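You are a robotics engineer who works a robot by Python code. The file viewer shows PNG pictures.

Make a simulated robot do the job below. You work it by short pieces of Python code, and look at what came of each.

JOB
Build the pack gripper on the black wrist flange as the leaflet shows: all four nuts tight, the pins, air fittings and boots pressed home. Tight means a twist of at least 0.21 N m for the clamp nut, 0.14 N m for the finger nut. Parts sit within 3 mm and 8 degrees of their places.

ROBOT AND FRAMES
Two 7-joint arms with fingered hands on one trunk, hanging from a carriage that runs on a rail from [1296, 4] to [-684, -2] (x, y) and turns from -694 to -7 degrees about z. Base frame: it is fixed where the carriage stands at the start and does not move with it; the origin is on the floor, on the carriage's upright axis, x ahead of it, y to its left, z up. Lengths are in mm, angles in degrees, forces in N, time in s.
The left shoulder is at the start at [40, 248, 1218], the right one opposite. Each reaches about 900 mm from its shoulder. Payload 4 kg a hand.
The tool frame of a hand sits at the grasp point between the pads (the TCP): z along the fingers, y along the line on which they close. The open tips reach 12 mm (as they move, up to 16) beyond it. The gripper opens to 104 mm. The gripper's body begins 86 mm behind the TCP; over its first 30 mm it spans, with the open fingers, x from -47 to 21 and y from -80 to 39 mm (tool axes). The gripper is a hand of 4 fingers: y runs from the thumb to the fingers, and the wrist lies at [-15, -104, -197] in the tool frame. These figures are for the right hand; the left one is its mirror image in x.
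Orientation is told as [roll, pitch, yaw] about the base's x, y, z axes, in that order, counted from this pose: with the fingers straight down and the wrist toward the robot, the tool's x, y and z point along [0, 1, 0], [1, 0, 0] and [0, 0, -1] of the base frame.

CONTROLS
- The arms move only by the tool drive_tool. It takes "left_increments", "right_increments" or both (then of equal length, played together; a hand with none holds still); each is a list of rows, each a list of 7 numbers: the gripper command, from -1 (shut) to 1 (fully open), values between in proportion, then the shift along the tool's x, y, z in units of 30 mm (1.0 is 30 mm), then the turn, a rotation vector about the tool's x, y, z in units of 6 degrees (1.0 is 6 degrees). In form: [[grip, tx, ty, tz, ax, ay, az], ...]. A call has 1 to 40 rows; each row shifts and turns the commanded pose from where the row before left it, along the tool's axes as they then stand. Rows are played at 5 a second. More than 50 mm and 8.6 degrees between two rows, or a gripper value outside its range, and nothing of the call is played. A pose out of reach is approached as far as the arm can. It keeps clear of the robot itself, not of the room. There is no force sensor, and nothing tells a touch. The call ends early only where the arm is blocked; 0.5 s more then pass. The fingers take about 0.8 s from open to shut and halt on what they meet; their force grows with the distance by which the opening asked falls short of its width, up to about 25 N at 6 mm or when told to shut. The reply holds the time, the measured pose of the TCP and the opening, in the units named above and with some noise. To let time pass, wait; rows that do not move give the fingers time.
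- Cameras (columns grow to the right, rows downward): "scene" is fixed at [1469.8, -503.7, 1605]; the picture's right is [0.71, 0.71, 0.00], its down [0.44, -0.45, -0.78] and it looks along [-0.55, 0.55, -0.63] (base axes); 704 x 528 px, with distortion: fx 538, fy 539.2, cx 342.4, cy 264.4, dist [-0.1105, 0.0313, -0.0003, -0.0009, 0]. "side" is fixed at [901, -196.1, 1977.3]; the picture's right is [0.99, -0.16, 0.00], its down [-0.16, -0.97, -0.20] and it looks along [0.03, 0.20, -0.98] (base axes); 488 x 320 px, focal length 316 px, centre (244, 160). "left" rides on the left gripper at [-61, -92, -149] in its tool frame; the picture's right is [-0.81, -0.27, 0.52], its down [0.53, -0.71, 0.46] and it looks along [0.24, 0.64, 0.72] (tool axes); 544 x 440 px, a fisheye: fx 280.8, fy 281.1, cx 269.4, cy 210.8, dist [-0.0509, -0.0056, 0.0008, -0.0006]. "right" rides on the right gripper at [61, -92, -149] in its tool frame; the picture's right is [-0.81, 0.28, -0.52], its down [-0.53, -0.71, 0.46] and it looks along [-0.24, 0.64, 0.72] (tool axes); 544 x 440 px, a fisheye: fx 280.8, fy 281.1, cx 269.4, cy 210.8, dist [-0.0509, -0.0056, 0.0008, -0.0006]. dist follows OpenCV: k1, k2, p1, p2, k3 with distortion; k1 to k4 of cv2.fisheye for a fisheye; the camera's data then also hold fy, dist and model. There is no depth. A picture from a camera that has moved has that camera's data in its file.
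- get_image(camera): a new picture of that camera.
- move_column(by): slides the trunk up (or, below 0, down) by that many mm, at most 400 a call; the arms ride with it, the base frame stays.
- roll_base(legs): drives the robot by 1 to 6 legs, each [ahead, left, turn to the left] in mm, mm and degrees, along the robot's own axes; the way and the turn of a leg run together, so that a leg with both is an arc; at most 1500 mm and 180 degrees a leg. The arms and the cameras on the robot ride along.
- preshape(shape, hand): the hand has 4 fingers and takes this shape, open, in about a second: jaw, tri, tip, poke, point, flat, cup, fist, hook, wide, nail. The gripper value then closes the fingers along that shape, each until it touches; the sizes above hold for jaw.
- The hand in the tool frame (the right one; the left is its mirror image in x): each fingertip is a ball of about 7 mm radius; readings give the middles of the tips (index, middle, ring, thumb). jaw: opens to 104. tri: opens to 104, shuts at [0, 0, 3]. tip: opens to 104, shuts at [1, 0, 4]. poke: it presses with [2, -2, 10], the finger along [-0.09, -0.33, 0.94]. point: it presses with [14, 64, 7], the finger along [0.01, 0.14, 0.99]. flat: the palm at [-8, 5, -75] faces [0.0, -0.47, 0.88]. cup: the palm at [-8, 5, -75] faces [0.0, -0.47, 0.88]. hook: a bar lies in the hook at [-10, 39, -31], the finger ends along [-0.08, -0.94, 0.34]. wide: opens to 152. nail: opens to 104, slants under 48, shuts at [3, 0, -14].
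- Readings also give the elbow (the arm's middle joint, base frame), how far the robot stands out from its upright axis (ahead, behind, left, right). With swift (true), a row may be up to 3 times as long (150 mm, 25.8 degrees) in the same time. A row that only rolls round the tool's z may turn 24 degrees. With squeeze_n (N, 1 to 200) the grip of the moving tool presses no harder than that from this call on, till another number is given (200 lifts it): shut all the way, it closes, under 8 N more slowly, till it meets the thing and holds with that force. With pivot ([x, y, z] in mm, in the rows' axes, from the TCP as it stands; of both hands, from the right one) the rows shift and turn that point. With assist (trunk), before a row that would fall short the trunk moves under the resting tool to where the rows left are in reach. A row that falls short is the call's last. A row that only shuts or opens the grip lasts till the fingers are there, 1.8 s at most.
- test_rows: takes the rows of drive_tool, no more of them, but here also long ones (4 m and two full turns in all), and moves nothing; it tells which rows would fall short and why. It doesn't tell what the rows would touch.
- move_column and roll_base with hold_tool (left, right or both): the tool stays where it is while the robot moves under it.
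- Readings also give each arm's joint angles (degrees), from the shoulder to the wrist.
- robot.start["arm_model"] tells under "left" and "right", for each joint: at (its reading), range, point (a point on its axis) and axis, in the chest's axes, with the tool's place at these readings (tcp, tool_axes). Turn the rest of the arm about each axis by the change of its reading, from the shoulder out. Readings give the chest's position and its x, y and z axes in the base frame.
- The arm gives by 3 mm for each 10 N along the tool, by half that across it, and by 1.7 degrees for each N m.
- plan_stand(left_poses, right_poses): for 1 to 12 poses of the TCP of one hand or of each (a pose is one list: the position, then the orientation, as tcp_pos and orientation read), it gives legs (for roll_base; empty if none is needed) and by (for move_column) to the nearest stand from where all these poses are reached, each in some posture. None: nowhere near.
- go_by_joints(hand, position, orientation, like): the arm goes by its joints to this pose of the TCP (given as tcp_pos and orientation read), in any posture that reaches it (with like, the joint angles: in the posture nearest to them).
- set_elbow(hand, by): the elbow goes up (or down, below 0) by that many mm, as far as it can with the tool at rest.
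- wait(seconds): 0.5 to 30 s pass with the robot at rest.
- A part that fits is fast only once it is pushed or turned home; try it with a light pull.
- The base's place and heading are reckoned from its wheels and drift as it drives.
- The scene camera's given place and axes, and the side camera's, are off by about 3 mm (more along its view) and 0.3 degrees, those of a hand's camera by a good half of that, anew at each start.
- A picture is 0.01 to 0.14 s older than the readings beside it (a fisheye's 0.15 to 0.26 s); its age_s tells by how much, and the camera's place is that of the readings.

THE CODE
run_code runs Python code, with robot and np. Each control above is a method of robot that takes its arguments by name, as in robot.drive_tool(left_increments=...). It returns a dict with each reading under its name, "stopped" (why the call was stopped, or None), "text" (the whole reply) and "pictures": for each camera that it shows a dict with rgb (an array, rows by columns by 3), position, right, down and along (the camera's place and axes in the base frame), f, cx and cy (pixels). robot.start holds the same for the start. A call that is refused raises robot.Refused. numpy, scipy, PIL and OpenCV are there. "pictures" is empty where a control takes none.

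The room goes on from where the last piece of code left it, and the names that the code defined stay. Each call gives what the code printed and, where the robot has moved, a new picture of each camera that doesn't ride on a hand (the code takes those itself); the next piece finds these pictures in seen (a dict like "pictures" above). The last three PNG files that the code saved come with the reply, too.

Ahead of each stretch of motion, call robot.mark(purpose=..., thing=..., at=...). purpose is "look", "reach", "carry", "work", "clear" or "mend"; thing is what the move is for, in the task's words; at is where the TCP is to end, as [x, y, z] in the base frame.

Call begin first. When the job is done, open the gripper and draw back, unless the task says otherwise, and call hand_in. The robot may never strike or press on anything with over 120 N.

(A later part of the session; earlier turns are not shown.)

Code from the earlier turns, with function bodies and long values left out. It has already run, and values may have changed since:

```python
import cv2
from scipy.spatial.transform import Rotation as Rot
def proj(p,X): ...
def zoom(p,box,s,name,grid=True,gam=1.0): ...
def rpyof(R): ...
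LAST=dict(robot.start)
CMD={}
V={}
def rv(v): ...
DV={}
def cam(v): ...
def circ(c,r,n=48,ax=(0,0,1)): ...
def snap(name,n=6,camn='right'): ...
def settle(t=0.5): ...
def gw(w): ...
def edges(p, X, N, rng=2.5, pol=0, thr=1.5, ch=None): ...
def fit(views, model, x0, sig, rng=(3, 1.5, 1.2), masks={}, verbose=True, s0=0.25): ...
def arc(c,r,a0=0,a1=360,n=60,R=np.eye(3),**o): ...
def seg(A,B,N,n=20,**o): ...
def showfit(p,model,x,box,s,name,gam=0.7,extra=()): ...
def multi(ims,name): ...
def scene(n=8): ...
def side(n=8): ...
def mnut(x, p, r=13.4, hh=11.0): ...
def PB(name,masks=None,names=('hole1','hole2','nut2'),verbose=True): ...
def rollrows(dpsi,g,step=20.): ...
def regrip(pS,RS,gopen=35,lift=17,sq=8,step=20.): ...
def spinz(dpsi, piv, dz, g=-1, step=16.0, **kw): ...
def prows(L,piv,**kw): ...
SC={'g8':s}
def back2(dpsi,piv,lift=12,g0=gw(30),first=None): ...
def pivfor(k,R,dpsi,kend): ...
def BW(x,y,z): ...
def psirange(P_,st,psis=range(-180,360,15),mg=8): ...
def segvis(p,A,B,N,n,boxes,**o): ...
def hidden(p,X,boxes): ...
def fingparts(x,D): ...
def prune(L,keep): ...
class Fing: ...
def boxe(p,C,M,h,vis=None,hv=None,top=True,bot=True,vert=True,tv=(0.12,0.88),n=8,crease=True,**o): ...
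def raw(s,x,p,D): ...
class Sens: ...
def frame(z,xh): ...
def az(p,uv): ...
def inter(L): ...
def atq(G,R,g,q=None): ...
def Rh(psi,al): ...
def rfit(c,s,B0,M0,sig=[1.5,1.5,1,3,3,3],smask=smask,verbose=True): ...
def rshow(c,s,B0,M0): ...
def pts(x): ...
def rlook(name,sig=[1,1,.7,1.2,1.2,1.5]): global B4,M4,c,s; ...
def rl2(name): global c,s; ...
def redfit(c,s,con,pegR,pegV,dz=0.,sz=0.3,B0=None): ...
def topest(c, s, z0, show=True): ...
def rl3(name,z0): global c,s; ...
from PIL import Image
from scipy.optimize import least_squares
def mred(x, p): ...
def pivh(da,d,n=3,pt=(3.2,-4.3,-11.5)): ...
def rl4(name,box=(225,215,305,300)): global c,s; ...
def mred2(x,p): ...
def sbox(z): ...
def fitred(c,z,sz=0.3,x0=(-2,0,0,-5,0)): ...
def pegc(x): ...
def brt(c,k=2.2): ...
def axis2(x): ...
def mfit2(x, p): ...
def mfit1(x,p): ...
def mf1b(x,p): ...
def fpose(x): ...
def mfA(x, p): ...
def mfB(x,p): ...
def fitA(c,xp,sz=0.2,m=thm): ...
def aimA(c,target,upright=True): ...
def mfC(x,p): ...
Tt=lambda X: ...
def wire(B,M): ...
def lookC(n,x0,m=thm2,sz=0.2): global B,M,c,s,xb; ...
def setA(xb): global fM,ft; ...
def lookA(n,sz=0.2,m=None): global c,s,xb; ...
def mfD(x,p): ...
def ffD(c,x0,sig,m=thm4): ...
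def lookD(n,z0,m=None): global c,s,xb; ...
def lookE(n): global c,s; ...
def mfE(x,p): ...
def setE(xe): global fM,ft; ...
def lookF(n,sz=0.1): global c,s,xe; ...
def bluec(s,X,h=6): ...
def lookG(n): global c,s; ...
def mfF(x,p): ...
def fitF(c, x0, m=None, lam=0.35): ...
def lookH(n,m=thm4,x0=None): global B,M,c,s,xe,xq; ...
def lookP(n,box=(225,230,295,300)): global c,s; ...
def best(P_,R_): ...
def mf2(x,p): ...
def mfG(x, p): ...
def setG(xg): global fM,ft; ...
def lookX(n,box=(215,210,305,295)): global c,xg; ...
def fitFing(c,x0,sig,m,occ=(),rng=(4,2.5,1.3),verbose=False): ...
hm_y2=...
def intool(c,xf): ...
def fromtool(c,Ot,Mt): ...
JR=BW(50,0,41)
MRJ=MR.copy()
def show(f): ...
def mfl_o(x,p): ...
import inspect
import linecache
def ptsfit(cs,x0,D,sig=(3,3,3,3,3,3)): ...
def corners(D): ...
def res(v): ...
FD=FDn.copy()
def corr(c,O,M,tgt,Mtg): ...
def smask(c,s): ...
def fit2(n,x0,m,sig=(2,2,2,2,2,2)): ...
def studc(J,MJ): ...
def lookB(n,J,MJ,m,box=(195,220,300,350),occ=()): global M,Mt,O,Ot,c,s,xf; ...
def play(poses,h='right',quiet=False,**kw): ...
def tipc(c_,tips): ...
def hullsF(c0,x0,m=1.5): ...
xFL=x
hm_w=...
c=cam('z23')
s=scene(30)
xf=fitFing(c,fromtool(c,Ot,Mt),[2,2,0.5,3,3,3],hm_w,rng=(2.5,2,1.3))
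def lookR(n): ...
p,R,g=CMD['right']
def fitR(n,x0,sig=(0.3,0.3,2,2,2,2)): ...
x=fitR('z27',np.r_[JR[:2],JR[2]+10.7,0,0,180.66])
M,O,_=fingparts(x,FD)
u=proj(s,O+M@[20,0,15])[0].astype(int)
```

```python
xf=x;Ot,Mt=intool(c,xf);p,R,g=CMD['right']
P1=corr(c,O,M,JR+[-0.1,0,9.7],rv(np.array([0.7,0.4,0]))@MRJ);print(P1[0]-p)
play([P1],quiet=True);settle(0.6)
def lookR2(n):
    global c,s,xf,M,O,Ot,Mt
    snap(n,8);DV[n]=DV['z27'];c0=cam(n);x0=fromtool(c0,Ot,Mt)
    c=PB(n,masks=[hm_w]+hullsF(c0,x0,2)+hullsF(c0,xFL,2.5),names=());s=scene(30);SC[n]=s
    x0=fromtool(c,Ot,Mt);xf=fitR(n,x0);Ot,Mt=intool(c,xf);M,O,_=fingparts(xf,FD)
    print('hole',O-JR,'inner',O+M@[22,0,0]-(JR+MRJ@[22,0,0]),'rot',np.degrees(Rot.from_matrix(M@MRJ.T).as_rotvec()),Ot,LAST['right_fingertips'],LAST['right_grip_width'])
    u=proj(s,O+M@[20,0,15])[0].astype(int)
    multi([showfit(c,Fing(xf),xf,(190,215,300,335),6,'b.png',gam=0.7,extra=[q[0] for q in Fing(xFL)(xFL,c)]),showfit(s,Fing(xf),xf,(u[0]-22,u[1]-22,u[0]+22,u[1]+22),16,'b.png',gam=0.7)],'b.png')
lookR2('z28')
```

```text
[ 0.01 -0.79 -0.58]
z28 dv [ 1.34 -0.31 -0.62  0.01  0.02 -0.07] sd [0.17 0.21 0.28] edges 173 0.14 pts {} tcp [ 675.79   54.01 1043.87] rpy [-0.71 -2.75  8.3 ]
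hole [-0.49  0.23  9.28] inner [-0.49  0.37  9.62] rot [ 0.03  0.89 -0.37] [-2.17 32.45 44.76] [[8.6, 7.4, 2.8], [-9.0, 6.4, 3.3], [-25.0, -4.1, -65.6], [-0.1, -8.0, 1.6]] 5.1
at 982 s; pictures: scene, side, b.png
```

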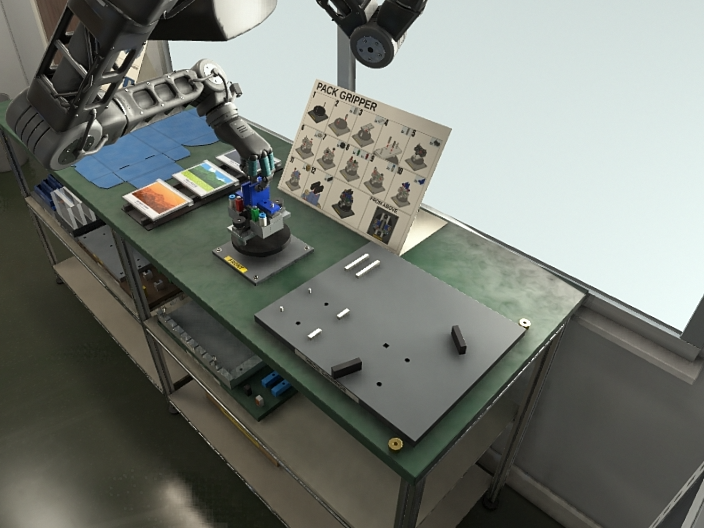

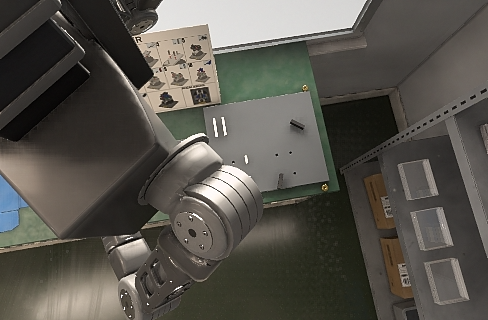

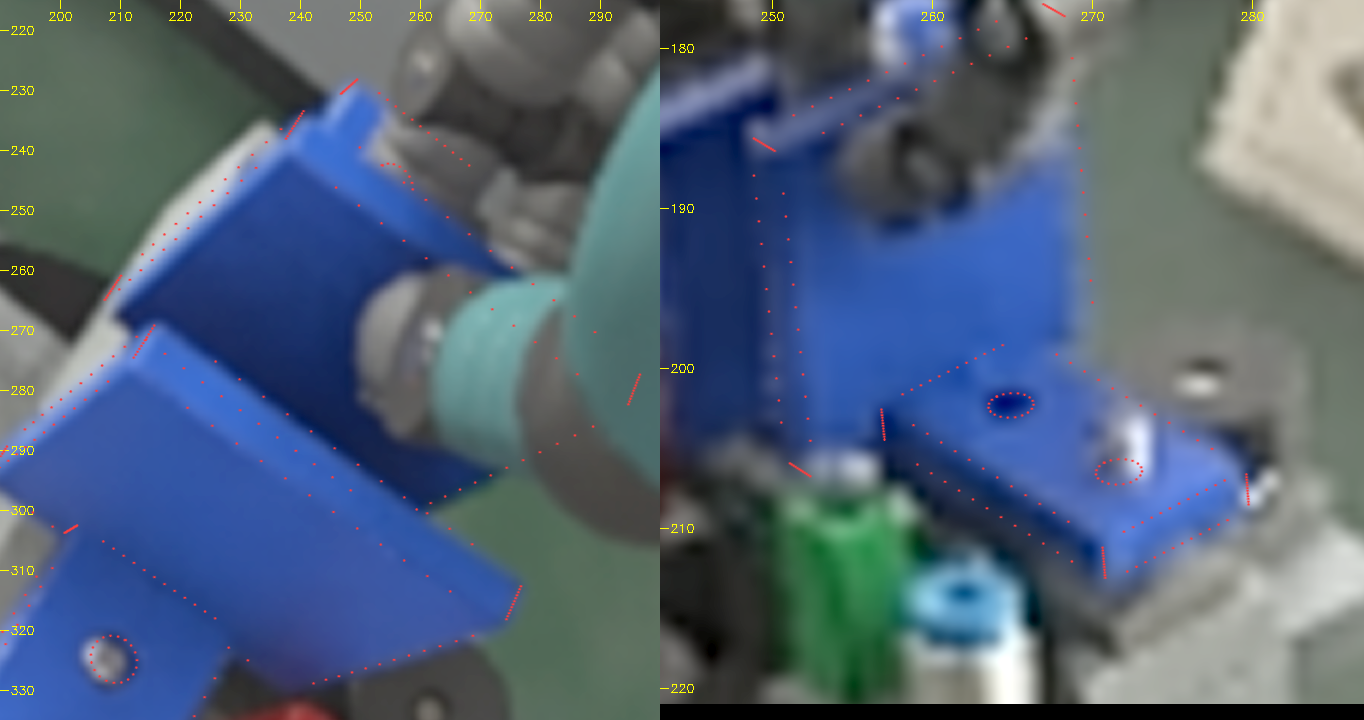

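```python
def score(n,x):
    c_=cam(n);s_=SC[n];fL=hullsF(c_,xFL,1.5)
    xx=fit([c_,s_],Fing(x),x,[1e-3]*6,rng=(1.5,),masks={0:[hm_w]+fL,1:[smask(c_,s_)]},verbose=False)
    tot=0;j=0;m=Fing(x)
    for p_ in (c_,s_):
        for X,N,o in m(x,p_):
            e,n_,okk=fit.E[j];j+=1;r=np.abs(((proj(p_,X)-e)*n_).sum(1))[okk];tot+=np.exp(-(r/0.5)**2).sum()
    return tot
res_=[]
for yaw in (-1,1,3,5):
  for pit in (0,2.5):
    x=fitR('z28',np.r_[JR[:2],JR[2]+9.3,0,pit,180.66+yaw]);M,O,_=fingparts(x,FD);sc=score('z28',x);res_.append((sc,x))
    print(yaw,pit,round(sc),'hole',O-JR,'inner',O+M@[22,0,0]-(JR+MRJ@[22,0,0]),'rot',np.degrees(Rot.from_matrix(M@MRJ.T).as_rotvec()))
xf=max(res_,key=lambda a:a[0])[1];M,O,_=fingparts(xf,FD);u=proj(s,O+M@[20,0,15])[0].astype(int)
multi([showfit(c,Fing(xf),xf,(200,215,290,305),8,'b.png',gam=0.7),showfit(s,Fing(xf),xf,(u[0]-22,u[1]-22,u[0]+22,u[1]+22),16,'b.png',gam=0.7)],'b.png');
```

```text
-1 0 148 hole [-0.48  0.23  9.28] inner [-0.48  0.37  9.62] rot [ 0.03  0.88 -0.37]
-1 2.5 141 hole [-0.24  0.17  9.49] inner [-0.22  0.4  10.49] rot [ 1.92  2.62 -0.64]
1 0 148 hole [-0.5   0.24  9.27] inner [-0.5   0.37  9.61] rot [ 0.02  0.9  -0.34]
1 2.5 140 hole [-0.25  0.16  9.5 ] inner [-0.23  0.4  10.48] rot [ 1.92  2.56 -0.65]
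3 0 138 hole [-0.3  -0.07  9.58] inner [-0.27 -0.93 10.05] rot [-1.36  1.19  2.26]
3 2.5 140 hole [-0.13 -0.07  9.7 ] inner [-0.09 -0.9  10.56] rot [-0.17  2.24  2.17]
5 0 138 hole [-0.25 -0.04  9.69] inner [-0.22 -0.92 10.12] rot [-0.67  1.09  2.29]
5 2.5 140 hole [-0.13 -0.07  9.7 ] inner [-0.09 -0.9  10.56] rot [-0.17  2.24  2.18]
at 982 s; pictures: b.png
```

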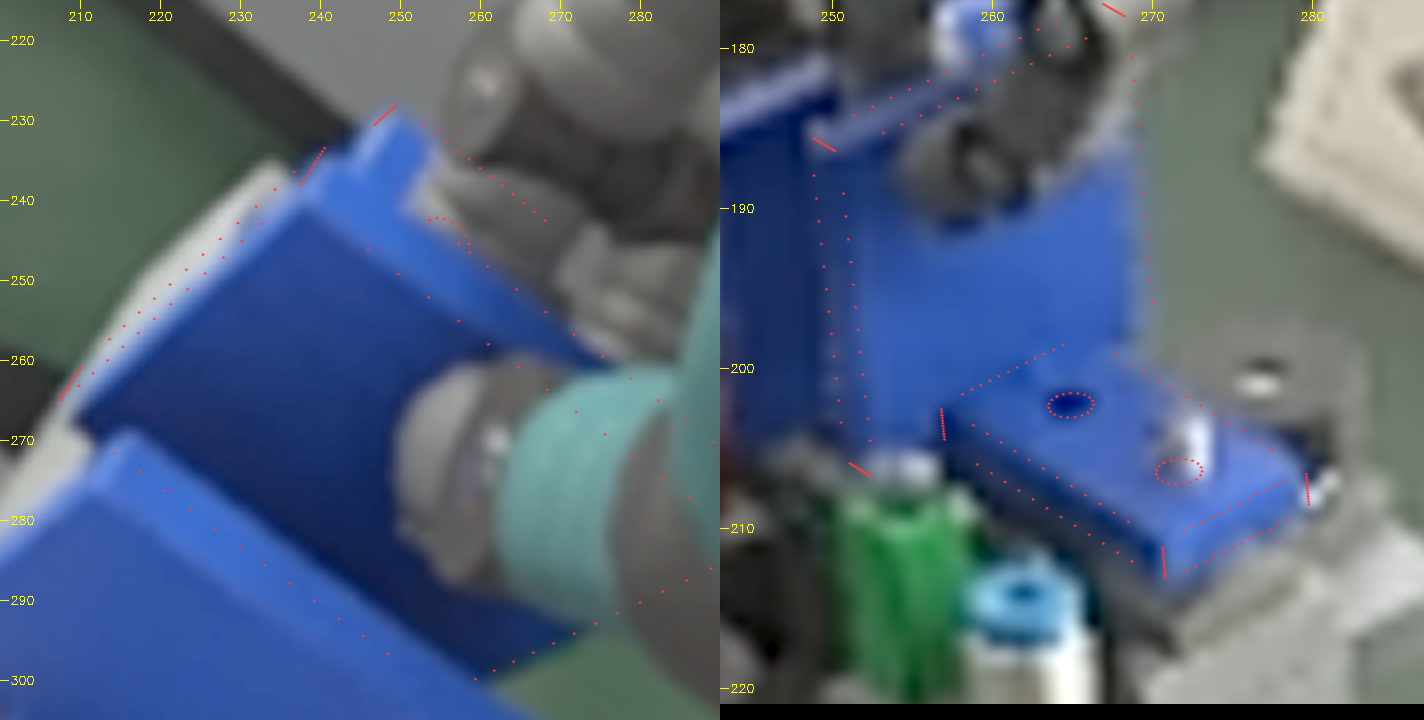

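```python
def em(x,p):
    M,O,_=fingparts(x,FD);a,xb,fw,ft,bt_,bw,bh,r1,r2,hp=FD;xi=xb+bt_;Q=lambda *q:O+M@np.array(q,float)
    if 'tcp' in p:
        return [seg(Q(xi,-bw,6),Q(xi,-bw,bh-5),M@[0,-1,0],14,pol=1,thr=3),seg(Q(xi,-bw+4,bh),Q(xi,-3,bh),M@[0,0,1],10,pol=1,thr=2),
                seg(Q(xi,bw,4),Q(xi,bw,20),M@[0,1,0],8,pol=1,thr=3),seg(Q(-a,-fw+1.5,ft),Q(-a,-fw+5.5,ft),M@[-1,0,0],5,thr=3),seg(Q(-a+2,-fw,0),Q(-a+7,-fw,0),M@[0,-1,0],5,thr=3)]
    return [arc(Q(hp,0,ft),r2,0,360,20,M,pol=1,thr=4),seg(Q(-a+4,fw,ft),Q(xb-4,fw,ft),M@[0,1,0],12,pol=-1,thr=3),seg(Q(xb,-bw,14),Q(xb,-bw,32),M@[0,-1,0],8,ch=[0.5,0.5,-1],thr=2),
            seg(Q(-a+8,-fw,ft),Q(xb-10,-fw,ft),M@[0,-1,0],8,ch=[0.5,0.5,-1],thr=2),seg(Q(xb,bw-3,bh),Q(xb,bw-12,bh),M@[0,0,-1],6,pol=-1,thr=2)]
def meas(n,x,rg=2.5):
    out=[]
    for p_ in (cam(n),SC[n]):
        for X,N,o in em(x,p_):
            e,n_,okk=edges(p_,X,N,rg if 'tcp' in p_ else 1.5,**o);out.append((e,n_,okk))
    return out
def resid(n,x,E):
    r=[];j=0
    for p_ in (cam(n),SC[n]):
        for X,N,o in em(x,p_):
            e,n_,okk=E[j];j+=1;r.append(np.where(okk,((proj(p_,X)-e)*n_).sum(1),np.nan))
    return r
c26=cam('z26');x26=fit2('z26',np.r_[JR+[0.28,0.02,22.44],-0.79,0.41,180.74],hm_w);print(x26-np.r_[JR,0,0,180.66])
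B26=resid('z26',x26,meas('z26',x26));print([np.round(np.nanmedian(b),2) for b in B26])
def fitD(n,x0):
    x=np.array(x0)
    for it in range(3):
        E=meas(n,x)
        def f(x):
            r=np.concatenate([np.nan_to_num(a-(b if i==5 else np.nanmedian(b))) for i,(a,b) in enumerate(zip(resid(n,x,E),B26))])/0.2
            return np.r_[0.6*r/(1+(r/2)**2)**0.35,(x[:2]-JR[:2])/0.35]
        r=least_squares(f,x);x=r.x
    M,O,_=fingparts(x,FD);print(n,'hole',O-JR,'inner',O+M@[22,0,0]-(JR+MRJ@[22,0,0]),'rot',np.degrees(Rot.from_matrix(M@MRJ.T).as_rotvec()),np.sqrt(np.diag(np.linalg.inv(r.jac.T@r.jac))),[np.round(np.nanmedian(a)-np.nanmedian(b),2) for a,b in zip(resid(n,x,E),B26)])
    return x
for n,z in (('z25',27.6),('z27',10),('z28',9.5)): xf=fitD(n,np.r_[JR[:2],JR[2]+z,0,1,180.66+(0.8 if n=='z28' else -1 if n=='z27' else 0)])
M,O,_=fingparts(xf,FD)
multi([showfit(c,em,xf,(200,215,290,305),8,'b.png',gam=0.7),showfit(s,em,xf,(u[0]-22,u[1]-22,u[0]+22,u[1]+22),16,'b.png',gam=0.7)],'b.png');
```

```text
[ 0.28  0.02 22.44 -0.65  0.37  0.09]
[np.float64(0.1), np.float64(-0.17), np.float64(-0.46), np.float64(0.32), np.float64(-0.2), np.float64(-0.08), np.float64(-0.19), np.float64(-0.12), np.float64(-0.08), np.float64(-0.12)]
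z25 hole [-0.05 -0.11 27.59] inner [-0.06  0.02 27.63] rot [ 0.46  0.1  -0.36] [0.15 0.11 0.14 0.32 0.14 0.24] [np.float64(0.0), np.float64(0.02), np.float64(0.21), np.float64(0.09), np.float64(0.06), np.float64(-0.02), np.float64(0.12), np.float64(-0.14), np.float64(0.08), np.float64(0.09)]
z27 hole [-0.71 -0.11 10.08] inner [-0.7   0.63 10.54] rot [ 0.92  1.2  -1.95] [0.13 0.12 0.14 0.38 0.13 0.26] [np.float64(-0.09), np.float64(0.02), np.float64(-0.11), np.float64(0.03), np.float64(-0.02), np.float64(0.01), np.float64(-0.01), np.float64(0.11), np.float64(-0.04), np.float64(0.06)]
z28 hole [-0.76  0.14  9.51] inner [-0.74 -0.47 10.06] rot [-1.87  1.38  1.62] [0.14 0.12 0.14 0.38 0.13 0.22] [np.float64(-0.07), np.float64(0.02), np.float64(-0.45), np.float64(0.14), np.float64(-0.03), np.float64(-0.01), np.float64(0.05), np.float64(0.19), np.float64(-0.24), np.float64(0.05)]
at 982 s; pictures: b.png
```

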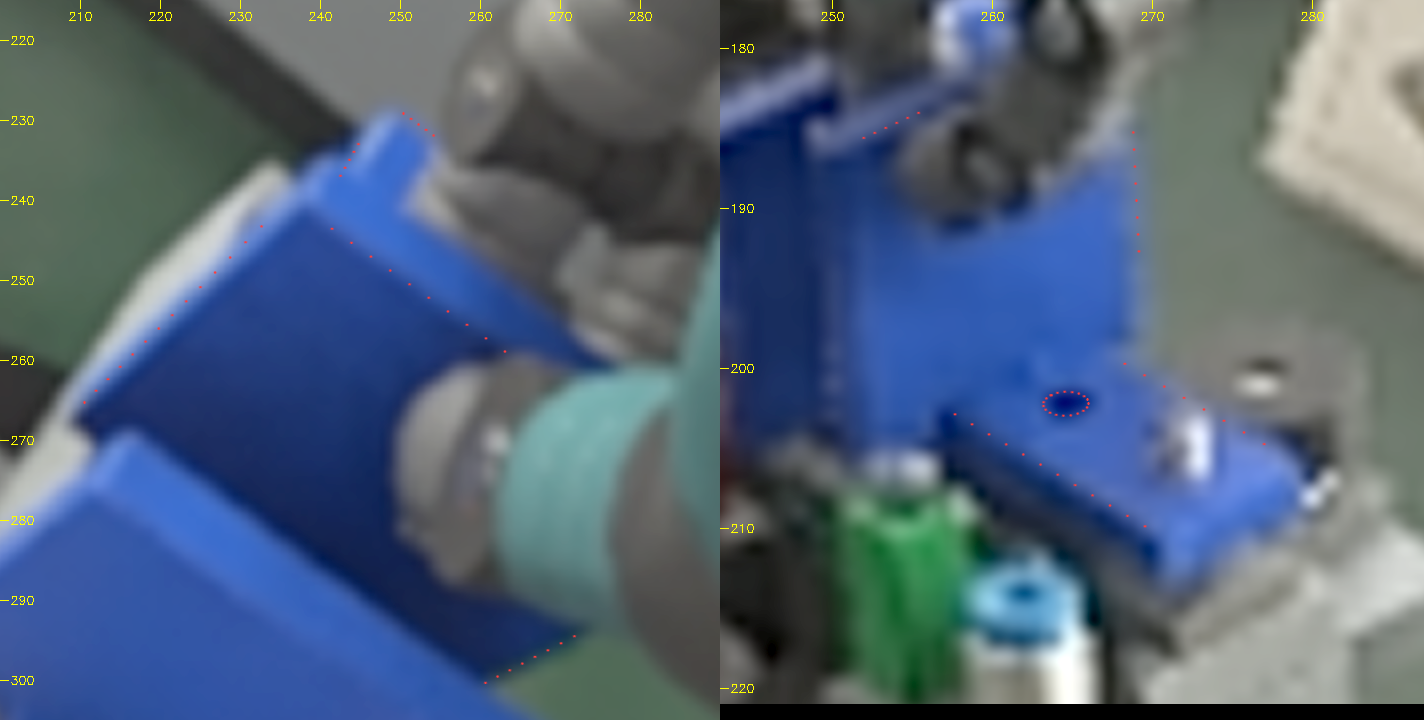

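```python
p,R,g=CMD['right']
P1=corr(c,O,M,JR+[-0.25,0.1,9.1],rv(np.array([-0.8,0.9,0.5]))@MRJ);print(P1[0]-p)
p1,R1,_=P1
play([P1,(p1+[0,0,-1.7],R1,g),(p1+[0,0,-3.4],R1,g)],quiet=True);settle(0.6)
Ot,Mt=intool(c,xf)
def lookR3(n):
    global c,s,xf,M,O,Ot,Mt
    snap(n,8);DV[n]=DV['z27'];c0=cam(n);x0=fromtool(c0,Ot,Mt)
    c=PB(n,masks=[hm_w]+hullsF(c0,x0,2)+hullsF(c0,xFL,2.5),names=());s=scene(30);SC[n]=s
    x0=fromtool(c,Ot,Mt);xf=fitD(n,x0);Ot,Mt=intool(c,xf);M,O,_=fingparts(xf,FD)
    print(Ot,LAST['right_fingertips'],LAST['right_grip_width'])
    u=proj(s,O+M@[20,0,15])[0].astype(int)
    multi([showfit(c,em,xf,(190,215,300,335),6,'b.png',gam=0.7,extra=[q[0] for q in Fing(xFL)(xFL,c)]),showfit(s,em,xf,(u[0]-22,u[1]-22,u[0]+22,u[1]+22),16,'b.png',gam=0.7)],'b.png')
lookR3('z29')
```

```text
[ 0.1  -0.16 -0.74]
z29 dv [ 1.62 -1.09 -0.23 -0.01  0.02 -0.07] sd [0.17 0.2  0.27] edges 172 0.15 pts {} tcp [ 675.83   53.75 1039.58] rpy [-0.1  -3.55  7.3 ]
z29 hole [-0.48  0.47  5.6 ] inner [-0.46 -0.12  6.03] rot [-0.93  1.08  1.55] [0.14 0.18 0.14 0.39 0.12 0.28] [np.float64(-0.06), np.float64(0.03), np.float64(-1.16), np.float64(0.0), np.float64(-1.03), np.float64(-0.01), np.float64(0.09), np.float64(0.2), np.float64(-0.2), np.float64(0.25)]
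[-1.55 31.94 44.56] [[8.6, 7.4, 2.8], [-9.0, 6.4, 3.3], [-25.0, -4.1, -65.6], [-0.1, -8.0, 1.6]] 5.3
at 984 s; pictures: scene, side, b.png
```

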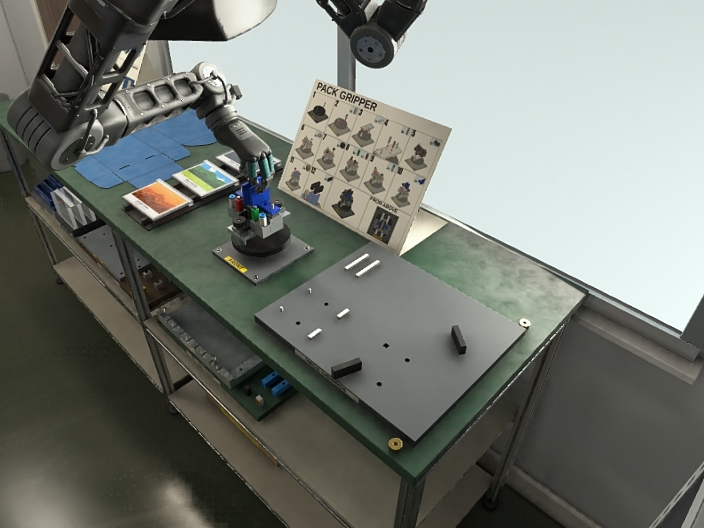

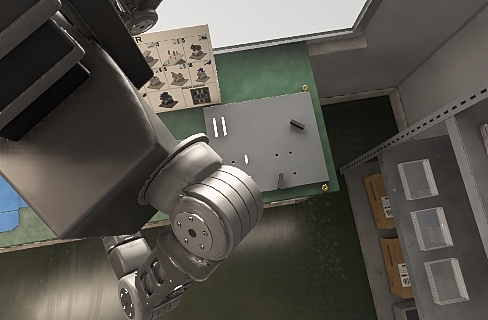

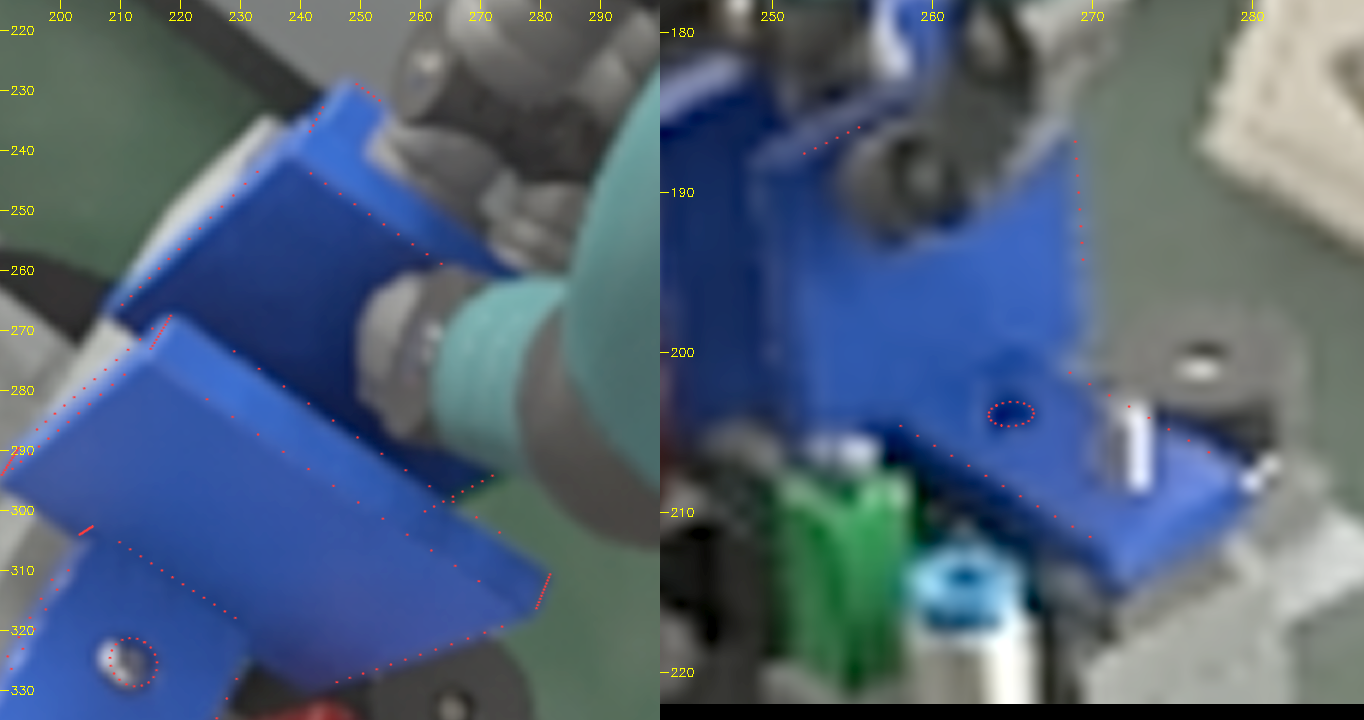

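```python
p,R,g=CMD['right']
robot.mark(purpose='clear',thing='second blue finger',at=[680,54,1068])
play([(p+[0.3,0,0.8],R,gw(8.5)),(p+[0.6,0,3],R,gw(8.5)),(p+[0.6,0,7],R,gw(9)),(p+[1,0,13],R,gw(13)),(p+[2,0,21],R,gw(17)),(p+[4,0,28],R,gw(20))],quiet=True);settle(0.8)
snap('z30',8);DV['z30']=DV['z27'];c0=cam('z30');x0=np.r_[JR+[0,0,1.8],0,0,180.66]
c=PB('z30',masks=[hm_y2]+hullsF(c0,x0,2.5)+hullsF(c0,xFL,2.5),names=());s=scene(30);SC['z30']=s
x=x0.copy()
for r_ in ((2.5,1.5),(1.5,1.2)): x=fit([c,s],Fing(x),x,[2]*6,rng=r_,masks={0:[hm_y2]+hullsF(c,xFL,1.5)},verbose=False)
print(x-np.r_[JR,0,0,180.66]);xFR=x
us=proj(s,BW(0,0,60))[0].astype(int)
multi([showfit(c,Fing(x),x,(175,215,295,345),6,'b.png',gam=0.7,extra=[q[0] for q in Fing(xFL)(xFL,c)]),showfit(s,Fing(x),x,(us[0]-30,us[1]-28,us[0]+30,us[1]+28),13,'b.png',gam=0.7)],'b.png');
```

```text
z30 dv [ 1.76 -1.12 -0.31  0.04  0.02 -0.04] sd [0.2  0.23 0.31] edges 184 0.13 pts {} tcp [ 679.47   53.43 1067.46] rpy [-0.09 -3.57  7.28]
[-0.74 -0.02  1.7   1.01  0.03 -2.41]
at 987 s; pictures: scene, side, b.png
```

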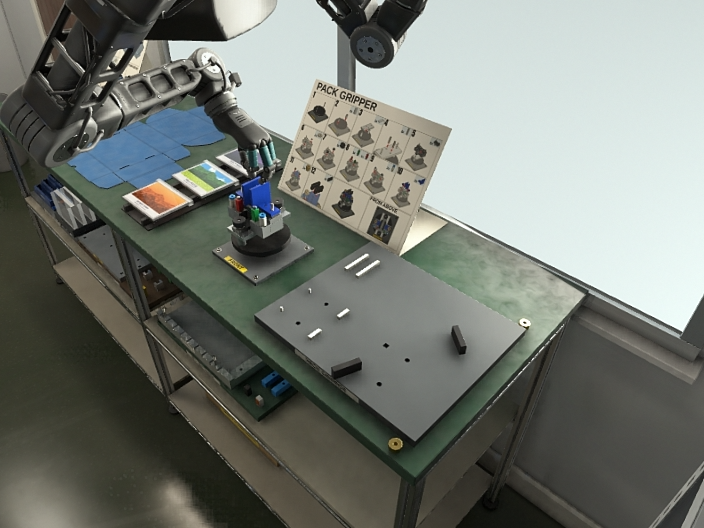

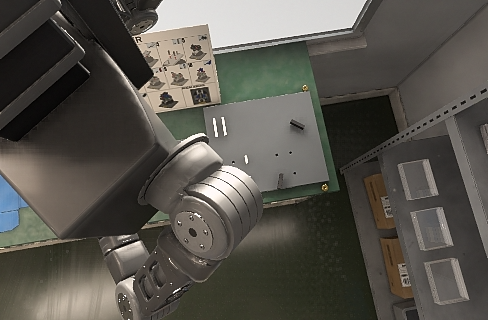

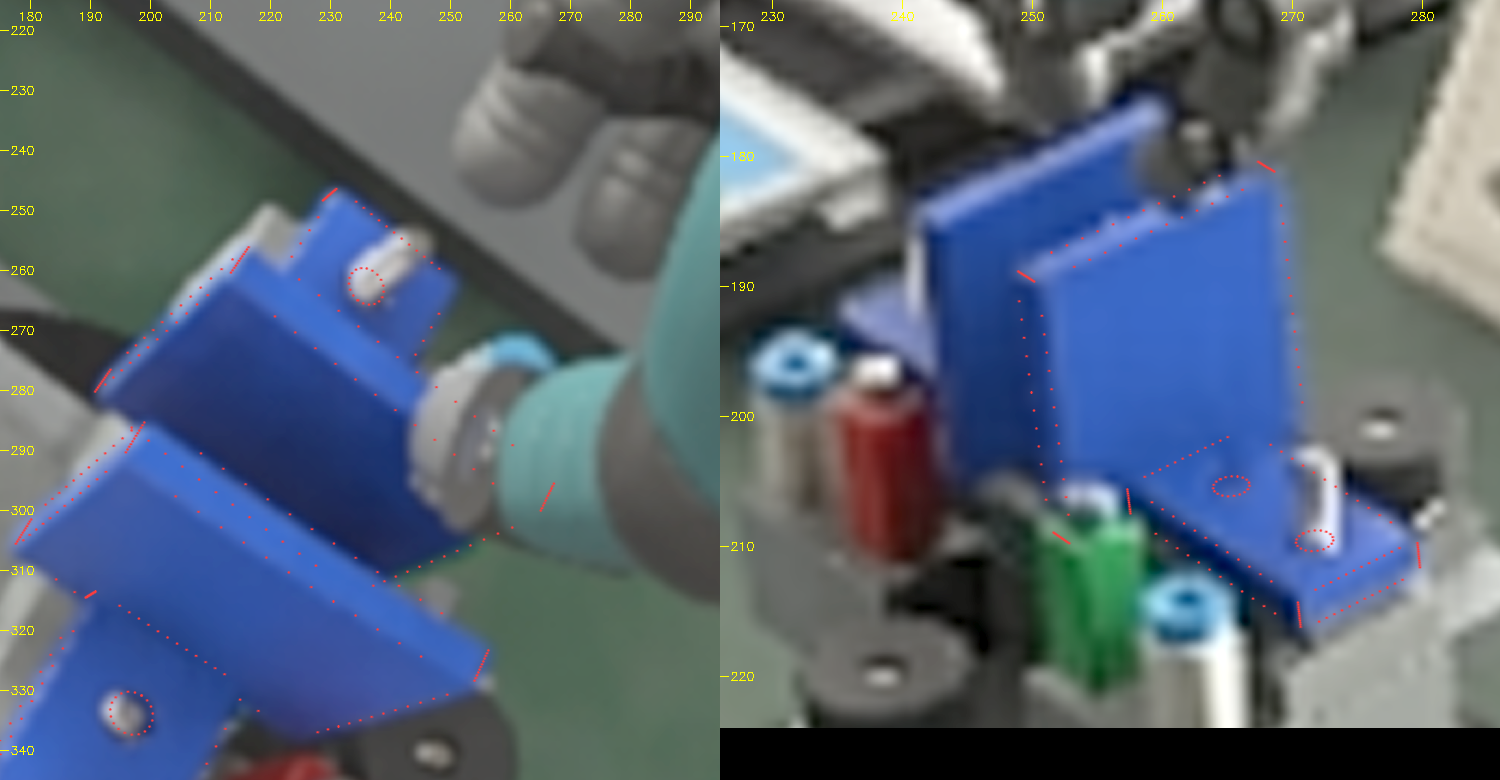

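```python
N1=np.array([1202,-113,872.]);N2=np.array([1208,266,872.])
d=side(30)
ims=[];names=[]
for nm,N in (('N1',N1),('N2',N2)):
    L=[]
    for k in V:
        if V[k].get('stand',0)!=2 or 'tcp' not in V[k]: continue
        try: c_=cam(k)
        except Exception: continue
        v=N-c_['position'];dist=np.linalg.norm(v)
        if v@c_['along']/dist<0.55: continue
        u=proj(c_,N)[0]
        if 15<u[0]<530 and 15<u[1]<425 and not (u[0]>275 and u[1]>120): L.append((dist,k,u))
    L.sort(key=lambda a:a[0]);print(nm,[(k,int(a)) for a,k,u in L[:12]])
    row=[]
    for a,k,u in L[:5]:
        r=int(28*200/a);row.append(cv2.resize(zoom(cam(k),(int(u[0])-r,int(u[1])-r,int(u[0])+r,int(u[1])+r),280/(2*r),'a.png',gam=0.7),(280,280)))
    ims.append(np.concatenate(row,1))
Image.fromarray(np.concatenate(ims,0)).save('a.png')
multi([zoom(p_,tuple(np.r_[proj(p_,N)[0].astype(int)-12,proj(p_,N)[0].astype(int)+12]),14,'b.png',gam=0.8) for p_ in (s,d) for N in (N1,N2)],'b.png');
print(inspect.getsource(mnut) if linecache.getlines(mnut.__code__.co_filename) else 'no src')
```

```text
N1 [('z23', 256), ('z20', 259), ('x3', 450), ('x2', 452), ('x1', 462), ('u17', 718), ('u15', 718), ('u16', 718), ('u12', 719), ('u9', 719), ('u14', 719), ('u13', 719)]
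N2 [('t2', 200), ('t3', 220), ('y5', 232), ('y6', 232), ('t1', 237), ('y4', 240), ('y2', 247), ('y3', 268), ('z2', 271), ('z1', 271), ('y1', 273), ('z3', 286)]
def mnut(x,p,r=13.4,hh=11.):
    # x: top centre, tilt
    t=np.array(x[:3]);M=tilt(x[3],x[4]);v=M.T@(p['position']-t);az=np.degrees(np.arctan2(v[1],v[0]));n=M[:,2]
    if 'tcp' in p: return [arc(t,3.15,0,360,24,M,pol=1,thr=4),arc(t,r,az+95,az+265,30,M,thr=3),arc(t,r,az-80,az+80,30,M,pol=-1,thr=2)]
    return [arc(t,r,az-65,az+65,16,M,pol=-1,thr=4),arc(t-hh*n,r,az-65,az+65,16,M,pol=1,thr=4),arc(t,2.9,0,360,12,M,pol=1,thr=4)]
at 987 s; pictures: a.png, b.png
```

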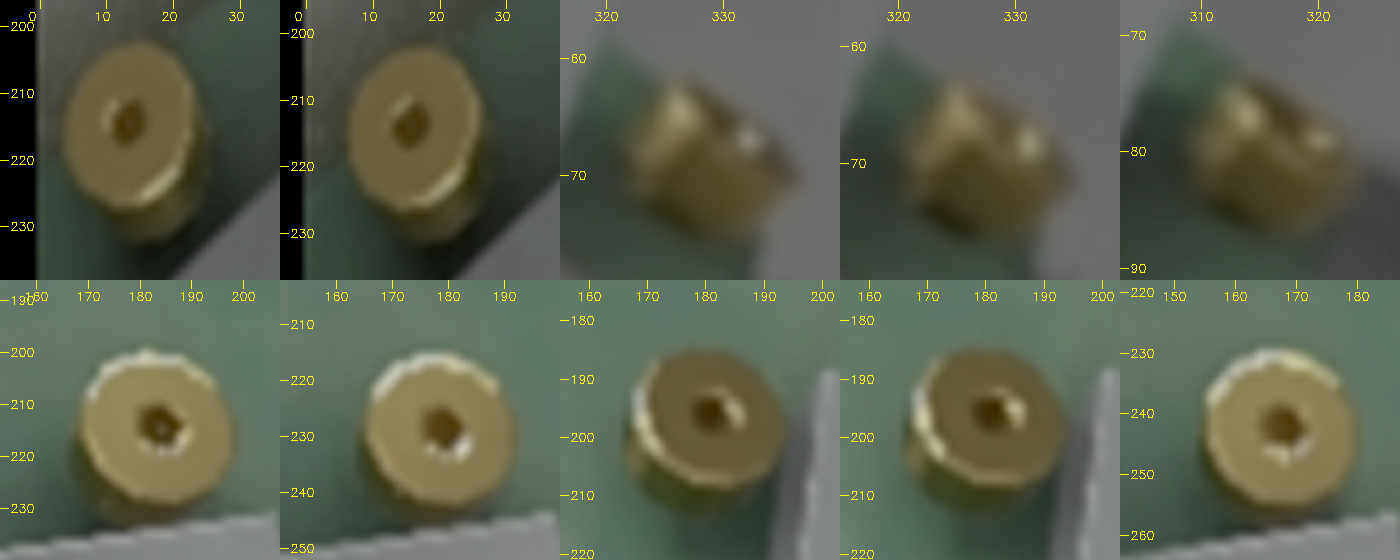

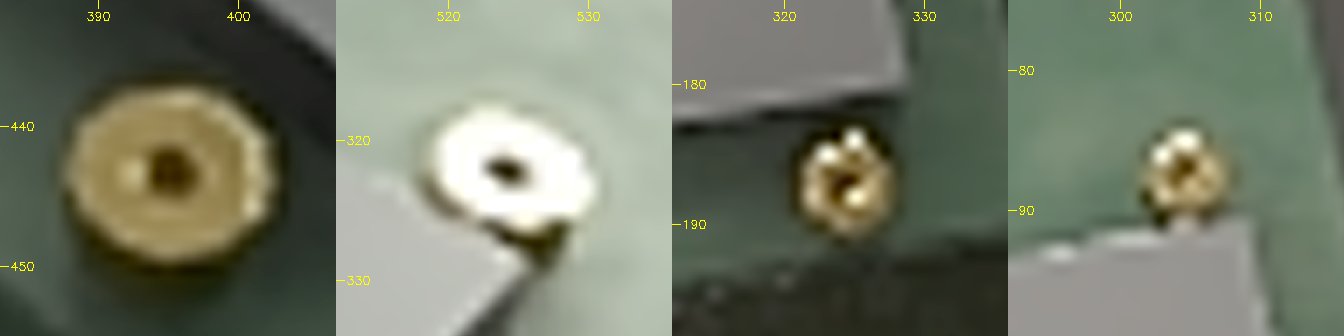

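```python
idx=[i for i in range(1,470) if any(k in ''.join(linecache.getlines('code%d'%i)) for k in ('spinz(','prows(','back2(','rollrows(','regrip('))]
print(idx)
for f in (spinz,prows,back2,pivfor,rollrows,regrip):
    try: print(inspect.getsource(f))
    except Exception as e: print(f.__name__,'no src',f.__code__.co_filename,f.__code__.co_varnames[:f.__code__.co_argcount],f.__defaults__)
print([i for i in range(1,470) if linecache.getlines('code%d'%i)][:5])
for k in V:
    if k[0] in 'nwpq' and k[1:].isdigit(): print(k,V[k]['tcp'].round(1),rpyof(V[k]['R']).round(0),np.array(V[k].get('tips',[[0,0,0]]*4))[[0,1,3]].tolist())
```

```text
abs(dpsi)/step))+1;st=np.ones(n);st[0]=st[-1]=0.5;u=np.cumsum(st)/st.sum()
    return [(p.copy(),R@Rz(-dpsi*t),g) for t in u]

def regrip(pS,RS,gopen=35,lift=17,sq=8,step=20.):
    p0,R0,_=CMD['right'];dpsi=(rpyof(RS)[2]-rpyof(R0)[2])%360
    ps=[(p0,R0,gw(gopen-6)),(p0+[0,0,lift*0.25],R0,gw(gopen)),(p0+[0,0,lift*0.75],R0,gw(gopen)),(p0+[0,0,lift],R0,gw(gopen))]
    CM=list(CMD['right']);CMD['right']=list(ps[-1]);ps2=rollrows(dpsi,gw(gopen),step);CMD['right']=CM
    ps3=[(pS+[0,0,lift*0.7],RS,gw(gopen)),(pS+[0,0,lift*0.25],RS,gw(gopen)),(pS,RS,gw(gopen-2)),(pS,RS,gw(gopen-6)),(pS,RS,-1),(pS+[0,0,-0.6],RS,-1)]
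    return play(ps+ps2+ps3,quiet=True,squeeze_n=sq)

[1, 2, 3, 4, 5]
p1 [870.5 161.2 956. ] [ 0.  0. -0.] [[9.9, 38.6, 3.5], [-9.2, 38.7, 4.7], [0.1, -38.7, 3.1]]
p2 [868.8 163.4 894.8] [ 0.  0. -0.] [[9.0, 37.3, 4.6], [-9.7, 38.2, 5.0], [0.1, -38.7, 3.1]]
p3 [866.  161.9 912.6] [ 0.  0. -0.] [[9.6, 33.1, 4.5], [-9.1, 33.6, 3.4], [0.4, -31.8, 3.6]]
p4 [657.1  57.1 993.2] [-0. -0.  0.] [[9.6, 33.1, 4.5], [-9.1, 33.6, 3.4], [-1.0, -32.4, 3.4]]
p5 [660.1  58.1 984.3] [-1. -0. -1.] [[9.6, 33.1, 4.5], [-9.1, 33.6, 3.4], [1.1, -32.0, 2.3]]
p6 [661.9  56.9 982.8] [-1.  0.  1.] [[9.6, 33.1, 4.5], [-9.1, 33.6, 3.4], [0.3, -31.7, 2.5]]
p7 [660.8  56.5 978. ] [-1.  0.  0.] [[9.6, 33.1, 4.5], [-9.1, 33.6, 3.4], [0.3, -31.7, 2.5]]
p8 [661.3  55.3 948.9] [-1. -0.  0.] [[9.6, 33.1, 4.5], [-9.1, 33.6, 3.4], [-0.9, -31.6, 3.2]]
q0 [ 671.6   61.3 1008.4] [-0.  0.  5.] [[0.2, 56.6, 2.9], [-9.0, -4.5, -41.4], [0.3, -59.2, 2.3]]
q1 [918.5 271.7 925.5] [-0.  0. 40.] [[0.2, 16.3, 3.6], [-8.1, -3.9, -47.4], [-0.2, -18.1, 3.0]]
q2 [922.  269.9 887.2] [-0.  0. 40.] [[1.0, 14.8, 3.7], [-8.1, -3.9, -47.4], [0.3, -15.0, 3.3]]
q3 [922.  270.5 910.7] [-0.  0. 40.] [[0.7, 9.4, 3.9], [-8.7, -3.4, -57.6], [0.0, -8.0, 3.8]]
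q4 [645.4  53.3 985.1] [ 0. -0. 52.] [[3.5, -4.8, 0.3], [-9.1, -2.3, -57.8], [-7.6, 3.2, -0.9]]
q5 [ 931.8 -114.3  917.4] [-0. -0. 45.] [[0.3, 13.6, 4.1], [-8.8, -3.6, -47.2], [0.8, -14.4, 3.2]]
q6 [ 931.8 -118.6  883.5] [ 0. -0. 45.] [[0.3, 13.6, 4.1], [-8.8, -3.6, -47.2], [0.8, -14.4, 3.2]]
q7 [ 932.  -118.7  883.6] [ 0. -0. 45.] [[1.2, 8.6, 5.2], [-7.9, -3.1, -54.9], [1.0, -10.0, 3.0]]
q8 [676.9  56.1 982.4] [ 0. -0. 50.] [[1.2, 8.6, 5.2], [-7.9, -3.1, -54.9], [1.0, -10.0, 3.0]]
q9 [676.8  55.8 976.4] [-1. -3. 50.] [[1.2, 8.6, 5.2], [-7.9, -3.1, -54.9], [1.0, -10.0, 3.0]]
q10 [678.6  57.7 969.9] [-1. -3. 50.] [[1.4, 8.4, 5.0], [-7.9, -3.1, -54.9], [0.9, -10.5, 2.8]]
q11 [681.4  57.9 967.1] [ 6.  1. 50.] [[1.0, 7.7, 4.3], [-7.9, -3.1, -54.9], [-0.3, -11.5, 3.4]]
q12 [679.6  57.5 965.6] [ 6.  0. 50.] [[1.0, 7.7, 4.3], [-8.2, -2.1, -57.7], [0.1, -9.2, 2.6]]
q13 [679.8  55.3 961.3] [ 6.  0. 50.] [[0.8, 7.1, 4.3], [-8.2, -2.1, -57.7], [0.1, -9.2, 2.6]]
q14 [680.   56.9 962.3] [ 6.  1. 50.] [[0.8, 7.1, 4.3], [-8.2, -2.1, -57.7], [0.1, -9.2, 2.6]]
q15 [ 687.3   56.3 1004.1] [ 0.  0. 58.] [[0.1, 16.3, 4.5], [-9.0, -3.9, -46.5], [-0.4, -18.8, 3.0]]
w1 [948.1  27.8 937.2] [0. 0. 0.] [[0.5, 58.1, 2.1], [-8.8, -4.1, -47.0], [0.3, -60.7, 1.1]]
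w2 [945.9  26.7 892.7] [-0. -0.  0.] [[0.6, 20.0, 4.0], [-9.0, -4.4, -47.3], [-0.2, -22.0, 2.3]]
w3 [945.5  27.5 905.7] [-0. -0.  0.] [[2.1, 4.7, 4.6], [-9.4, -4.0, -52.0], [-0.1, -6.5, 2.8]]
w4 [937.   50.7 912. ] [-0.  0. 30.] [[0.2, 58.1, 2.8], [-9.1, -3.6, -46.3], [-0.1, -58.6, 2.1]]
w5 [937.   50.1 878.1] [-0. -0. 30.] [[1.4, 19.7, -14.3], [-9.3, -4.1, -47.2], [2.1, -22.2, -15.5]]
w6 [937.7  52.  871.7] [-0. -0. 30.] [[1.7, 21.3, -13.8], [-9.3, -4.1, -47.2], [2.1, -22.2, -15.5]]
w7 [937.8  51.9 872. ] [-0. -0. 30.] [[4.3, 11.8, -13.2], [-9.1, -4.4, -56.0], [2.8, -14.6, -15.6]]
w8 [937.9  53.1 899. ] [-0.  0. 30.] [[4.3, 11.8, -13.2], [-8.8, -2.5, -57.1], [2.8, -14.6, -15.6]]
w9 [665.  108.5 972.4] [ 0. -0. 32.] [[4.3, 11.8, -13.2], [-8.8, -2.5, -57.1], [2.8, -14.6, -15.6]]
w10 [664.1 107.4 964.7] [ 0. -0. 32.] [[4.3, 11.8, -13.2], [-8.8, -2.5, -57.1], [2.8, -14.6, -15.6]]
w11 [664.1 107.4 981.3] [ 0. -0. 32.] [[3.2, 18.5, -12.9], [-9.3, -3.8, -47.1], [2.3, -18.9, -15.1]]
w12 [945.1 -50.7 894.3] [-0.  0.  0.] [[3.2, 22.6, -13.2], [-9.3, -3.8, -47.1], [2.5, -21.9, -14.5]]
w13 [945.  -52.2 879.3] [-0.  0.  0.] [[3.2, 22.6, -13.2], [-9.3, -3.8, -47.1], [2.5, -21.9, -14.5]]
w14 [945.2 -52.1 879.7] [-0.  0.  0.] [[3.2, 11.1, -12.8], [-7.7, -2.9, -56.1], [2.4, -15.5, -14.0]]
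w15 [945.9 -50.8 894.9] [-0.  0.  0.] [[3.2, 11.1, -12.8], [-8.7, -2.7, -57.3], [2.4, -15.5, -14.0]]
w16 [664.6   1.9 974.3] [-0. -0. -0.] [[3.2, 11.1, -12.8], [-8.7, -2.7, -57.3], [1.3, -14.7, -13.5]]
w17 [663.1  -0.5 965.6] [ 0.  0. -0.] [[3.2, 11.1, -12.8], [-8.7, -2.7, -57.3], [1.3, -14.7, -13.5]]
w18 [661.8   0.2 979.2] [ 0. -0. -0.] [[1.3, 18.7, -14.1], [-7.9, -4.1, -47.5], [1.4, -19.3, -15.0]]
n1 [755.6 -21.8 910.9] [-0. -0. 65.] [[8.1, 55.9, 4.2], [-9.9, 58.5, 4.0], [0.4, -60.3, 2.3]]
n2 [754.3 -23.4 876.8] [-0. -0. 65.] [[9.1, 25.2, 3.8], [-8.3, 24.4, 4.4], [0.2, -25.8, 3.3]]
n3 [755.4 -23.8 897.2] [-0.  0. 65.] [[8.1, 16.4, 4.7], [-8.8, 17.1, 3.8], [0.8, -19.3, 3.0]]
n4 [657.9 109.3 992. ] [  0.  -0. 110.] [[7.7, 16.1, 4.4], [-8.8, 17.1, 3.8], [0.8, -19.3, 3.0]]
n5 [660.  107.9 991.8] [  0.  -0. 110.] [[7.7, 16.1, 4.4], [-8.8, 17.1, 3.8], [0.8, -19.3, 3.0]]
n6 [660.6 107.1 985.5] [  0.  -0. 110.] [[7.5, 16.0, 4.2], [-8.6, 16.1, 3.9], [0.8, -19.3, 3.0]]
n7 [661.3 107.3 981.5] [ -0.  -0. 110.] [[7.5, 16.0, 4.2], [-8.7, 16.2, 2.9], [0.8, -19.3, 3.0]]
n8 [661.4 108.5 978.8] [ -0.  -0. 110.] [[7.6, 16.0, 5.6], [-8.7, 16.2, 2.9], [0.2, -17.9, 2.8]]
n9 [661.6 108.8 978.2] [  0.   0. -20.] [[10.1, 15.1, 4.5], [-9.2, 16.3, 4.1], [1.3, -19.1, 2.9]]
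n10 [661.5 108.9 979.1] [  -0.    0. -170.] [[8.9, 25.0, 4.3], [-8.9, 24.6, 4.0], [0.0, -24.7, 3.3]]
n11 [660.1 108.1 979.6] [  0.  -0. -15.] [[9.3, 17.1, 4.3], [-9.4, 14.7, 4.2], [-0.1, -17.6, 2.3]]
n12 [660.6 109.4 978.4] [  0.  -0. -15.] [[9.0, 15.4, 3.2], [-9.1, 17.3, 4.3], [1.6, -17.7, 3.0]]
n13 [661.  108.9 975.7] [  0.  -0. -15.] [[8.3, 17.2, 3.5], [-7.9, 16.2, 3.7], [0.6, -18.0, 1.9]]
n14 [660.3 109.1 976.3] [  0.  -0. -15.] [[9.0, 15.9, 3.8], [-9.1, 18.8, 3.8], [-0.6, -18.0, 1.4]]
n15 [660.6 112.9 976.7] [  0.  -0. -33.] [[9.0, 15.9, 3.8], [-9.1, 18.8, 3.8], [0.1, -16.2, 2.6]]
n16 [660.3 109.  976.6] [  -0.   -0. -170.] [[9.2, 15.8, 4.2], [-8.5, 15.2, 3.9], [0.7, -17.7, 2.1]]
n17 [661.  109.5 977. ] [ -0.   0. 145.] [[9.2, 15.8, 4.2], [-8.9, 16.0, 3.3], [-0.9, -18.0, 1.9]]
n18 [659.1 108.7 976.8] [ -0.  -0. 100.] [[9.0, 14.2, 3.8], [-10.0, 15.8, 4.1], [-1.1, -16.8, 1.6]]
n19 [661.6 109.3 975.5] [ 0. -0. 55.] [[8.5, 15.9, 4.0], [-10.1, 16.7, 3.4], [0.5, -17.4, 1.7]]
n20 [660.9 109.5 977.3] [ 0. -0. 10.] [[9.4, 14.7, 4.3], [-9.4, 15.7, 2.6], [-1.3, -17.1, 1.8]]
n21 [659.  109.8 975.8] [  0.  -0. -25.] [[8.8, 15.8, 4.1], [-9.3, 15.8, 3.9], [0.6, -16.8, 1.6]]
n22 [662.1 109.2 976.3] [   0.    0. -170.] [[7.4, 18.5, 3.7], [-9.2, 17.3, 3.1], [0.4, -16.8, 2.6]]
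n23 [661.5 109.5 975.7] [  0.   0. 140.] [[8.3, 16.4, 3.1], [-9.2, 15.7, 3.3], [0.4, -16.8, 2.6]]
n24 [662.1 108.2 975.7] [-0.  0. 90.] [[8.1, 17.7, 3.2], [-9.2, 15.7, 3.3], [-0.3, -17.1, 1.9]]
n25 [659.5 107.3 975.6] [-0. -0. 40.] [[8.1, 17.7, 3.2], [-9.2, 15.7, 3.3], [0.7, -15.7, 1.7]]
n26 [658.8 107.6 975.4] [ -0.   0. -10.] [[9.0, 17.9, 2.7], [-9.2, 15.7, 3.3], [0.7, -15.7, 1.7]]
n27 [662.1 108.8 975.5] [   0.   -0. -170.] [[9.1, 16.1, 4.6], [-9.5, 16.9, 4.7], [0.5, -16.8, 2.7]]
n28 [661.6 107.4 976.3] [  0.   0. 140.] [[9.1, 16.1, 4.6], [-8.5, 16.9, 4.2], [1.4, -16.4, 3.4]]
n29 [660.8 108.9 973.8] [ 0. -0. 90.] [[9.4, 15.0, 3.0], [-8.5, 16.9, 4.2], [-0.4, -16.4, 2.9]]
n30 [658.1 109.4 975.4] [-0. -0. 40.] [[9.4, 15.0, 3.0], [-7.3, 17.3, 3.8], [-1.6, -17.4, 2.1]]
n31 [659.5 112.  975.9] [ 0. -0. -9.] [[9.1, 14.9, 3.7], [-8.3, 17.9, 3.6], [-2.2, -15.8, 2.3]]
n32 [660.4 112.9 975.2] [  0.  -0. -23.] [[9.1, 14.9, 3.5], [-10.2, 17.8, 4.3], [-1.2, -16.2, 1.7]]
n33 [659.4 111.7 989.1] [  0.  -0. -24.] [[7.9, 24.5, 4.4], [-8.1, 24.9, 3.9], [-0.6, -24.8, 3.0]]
at 987 s; pictures: none, as the robot has not moved
```

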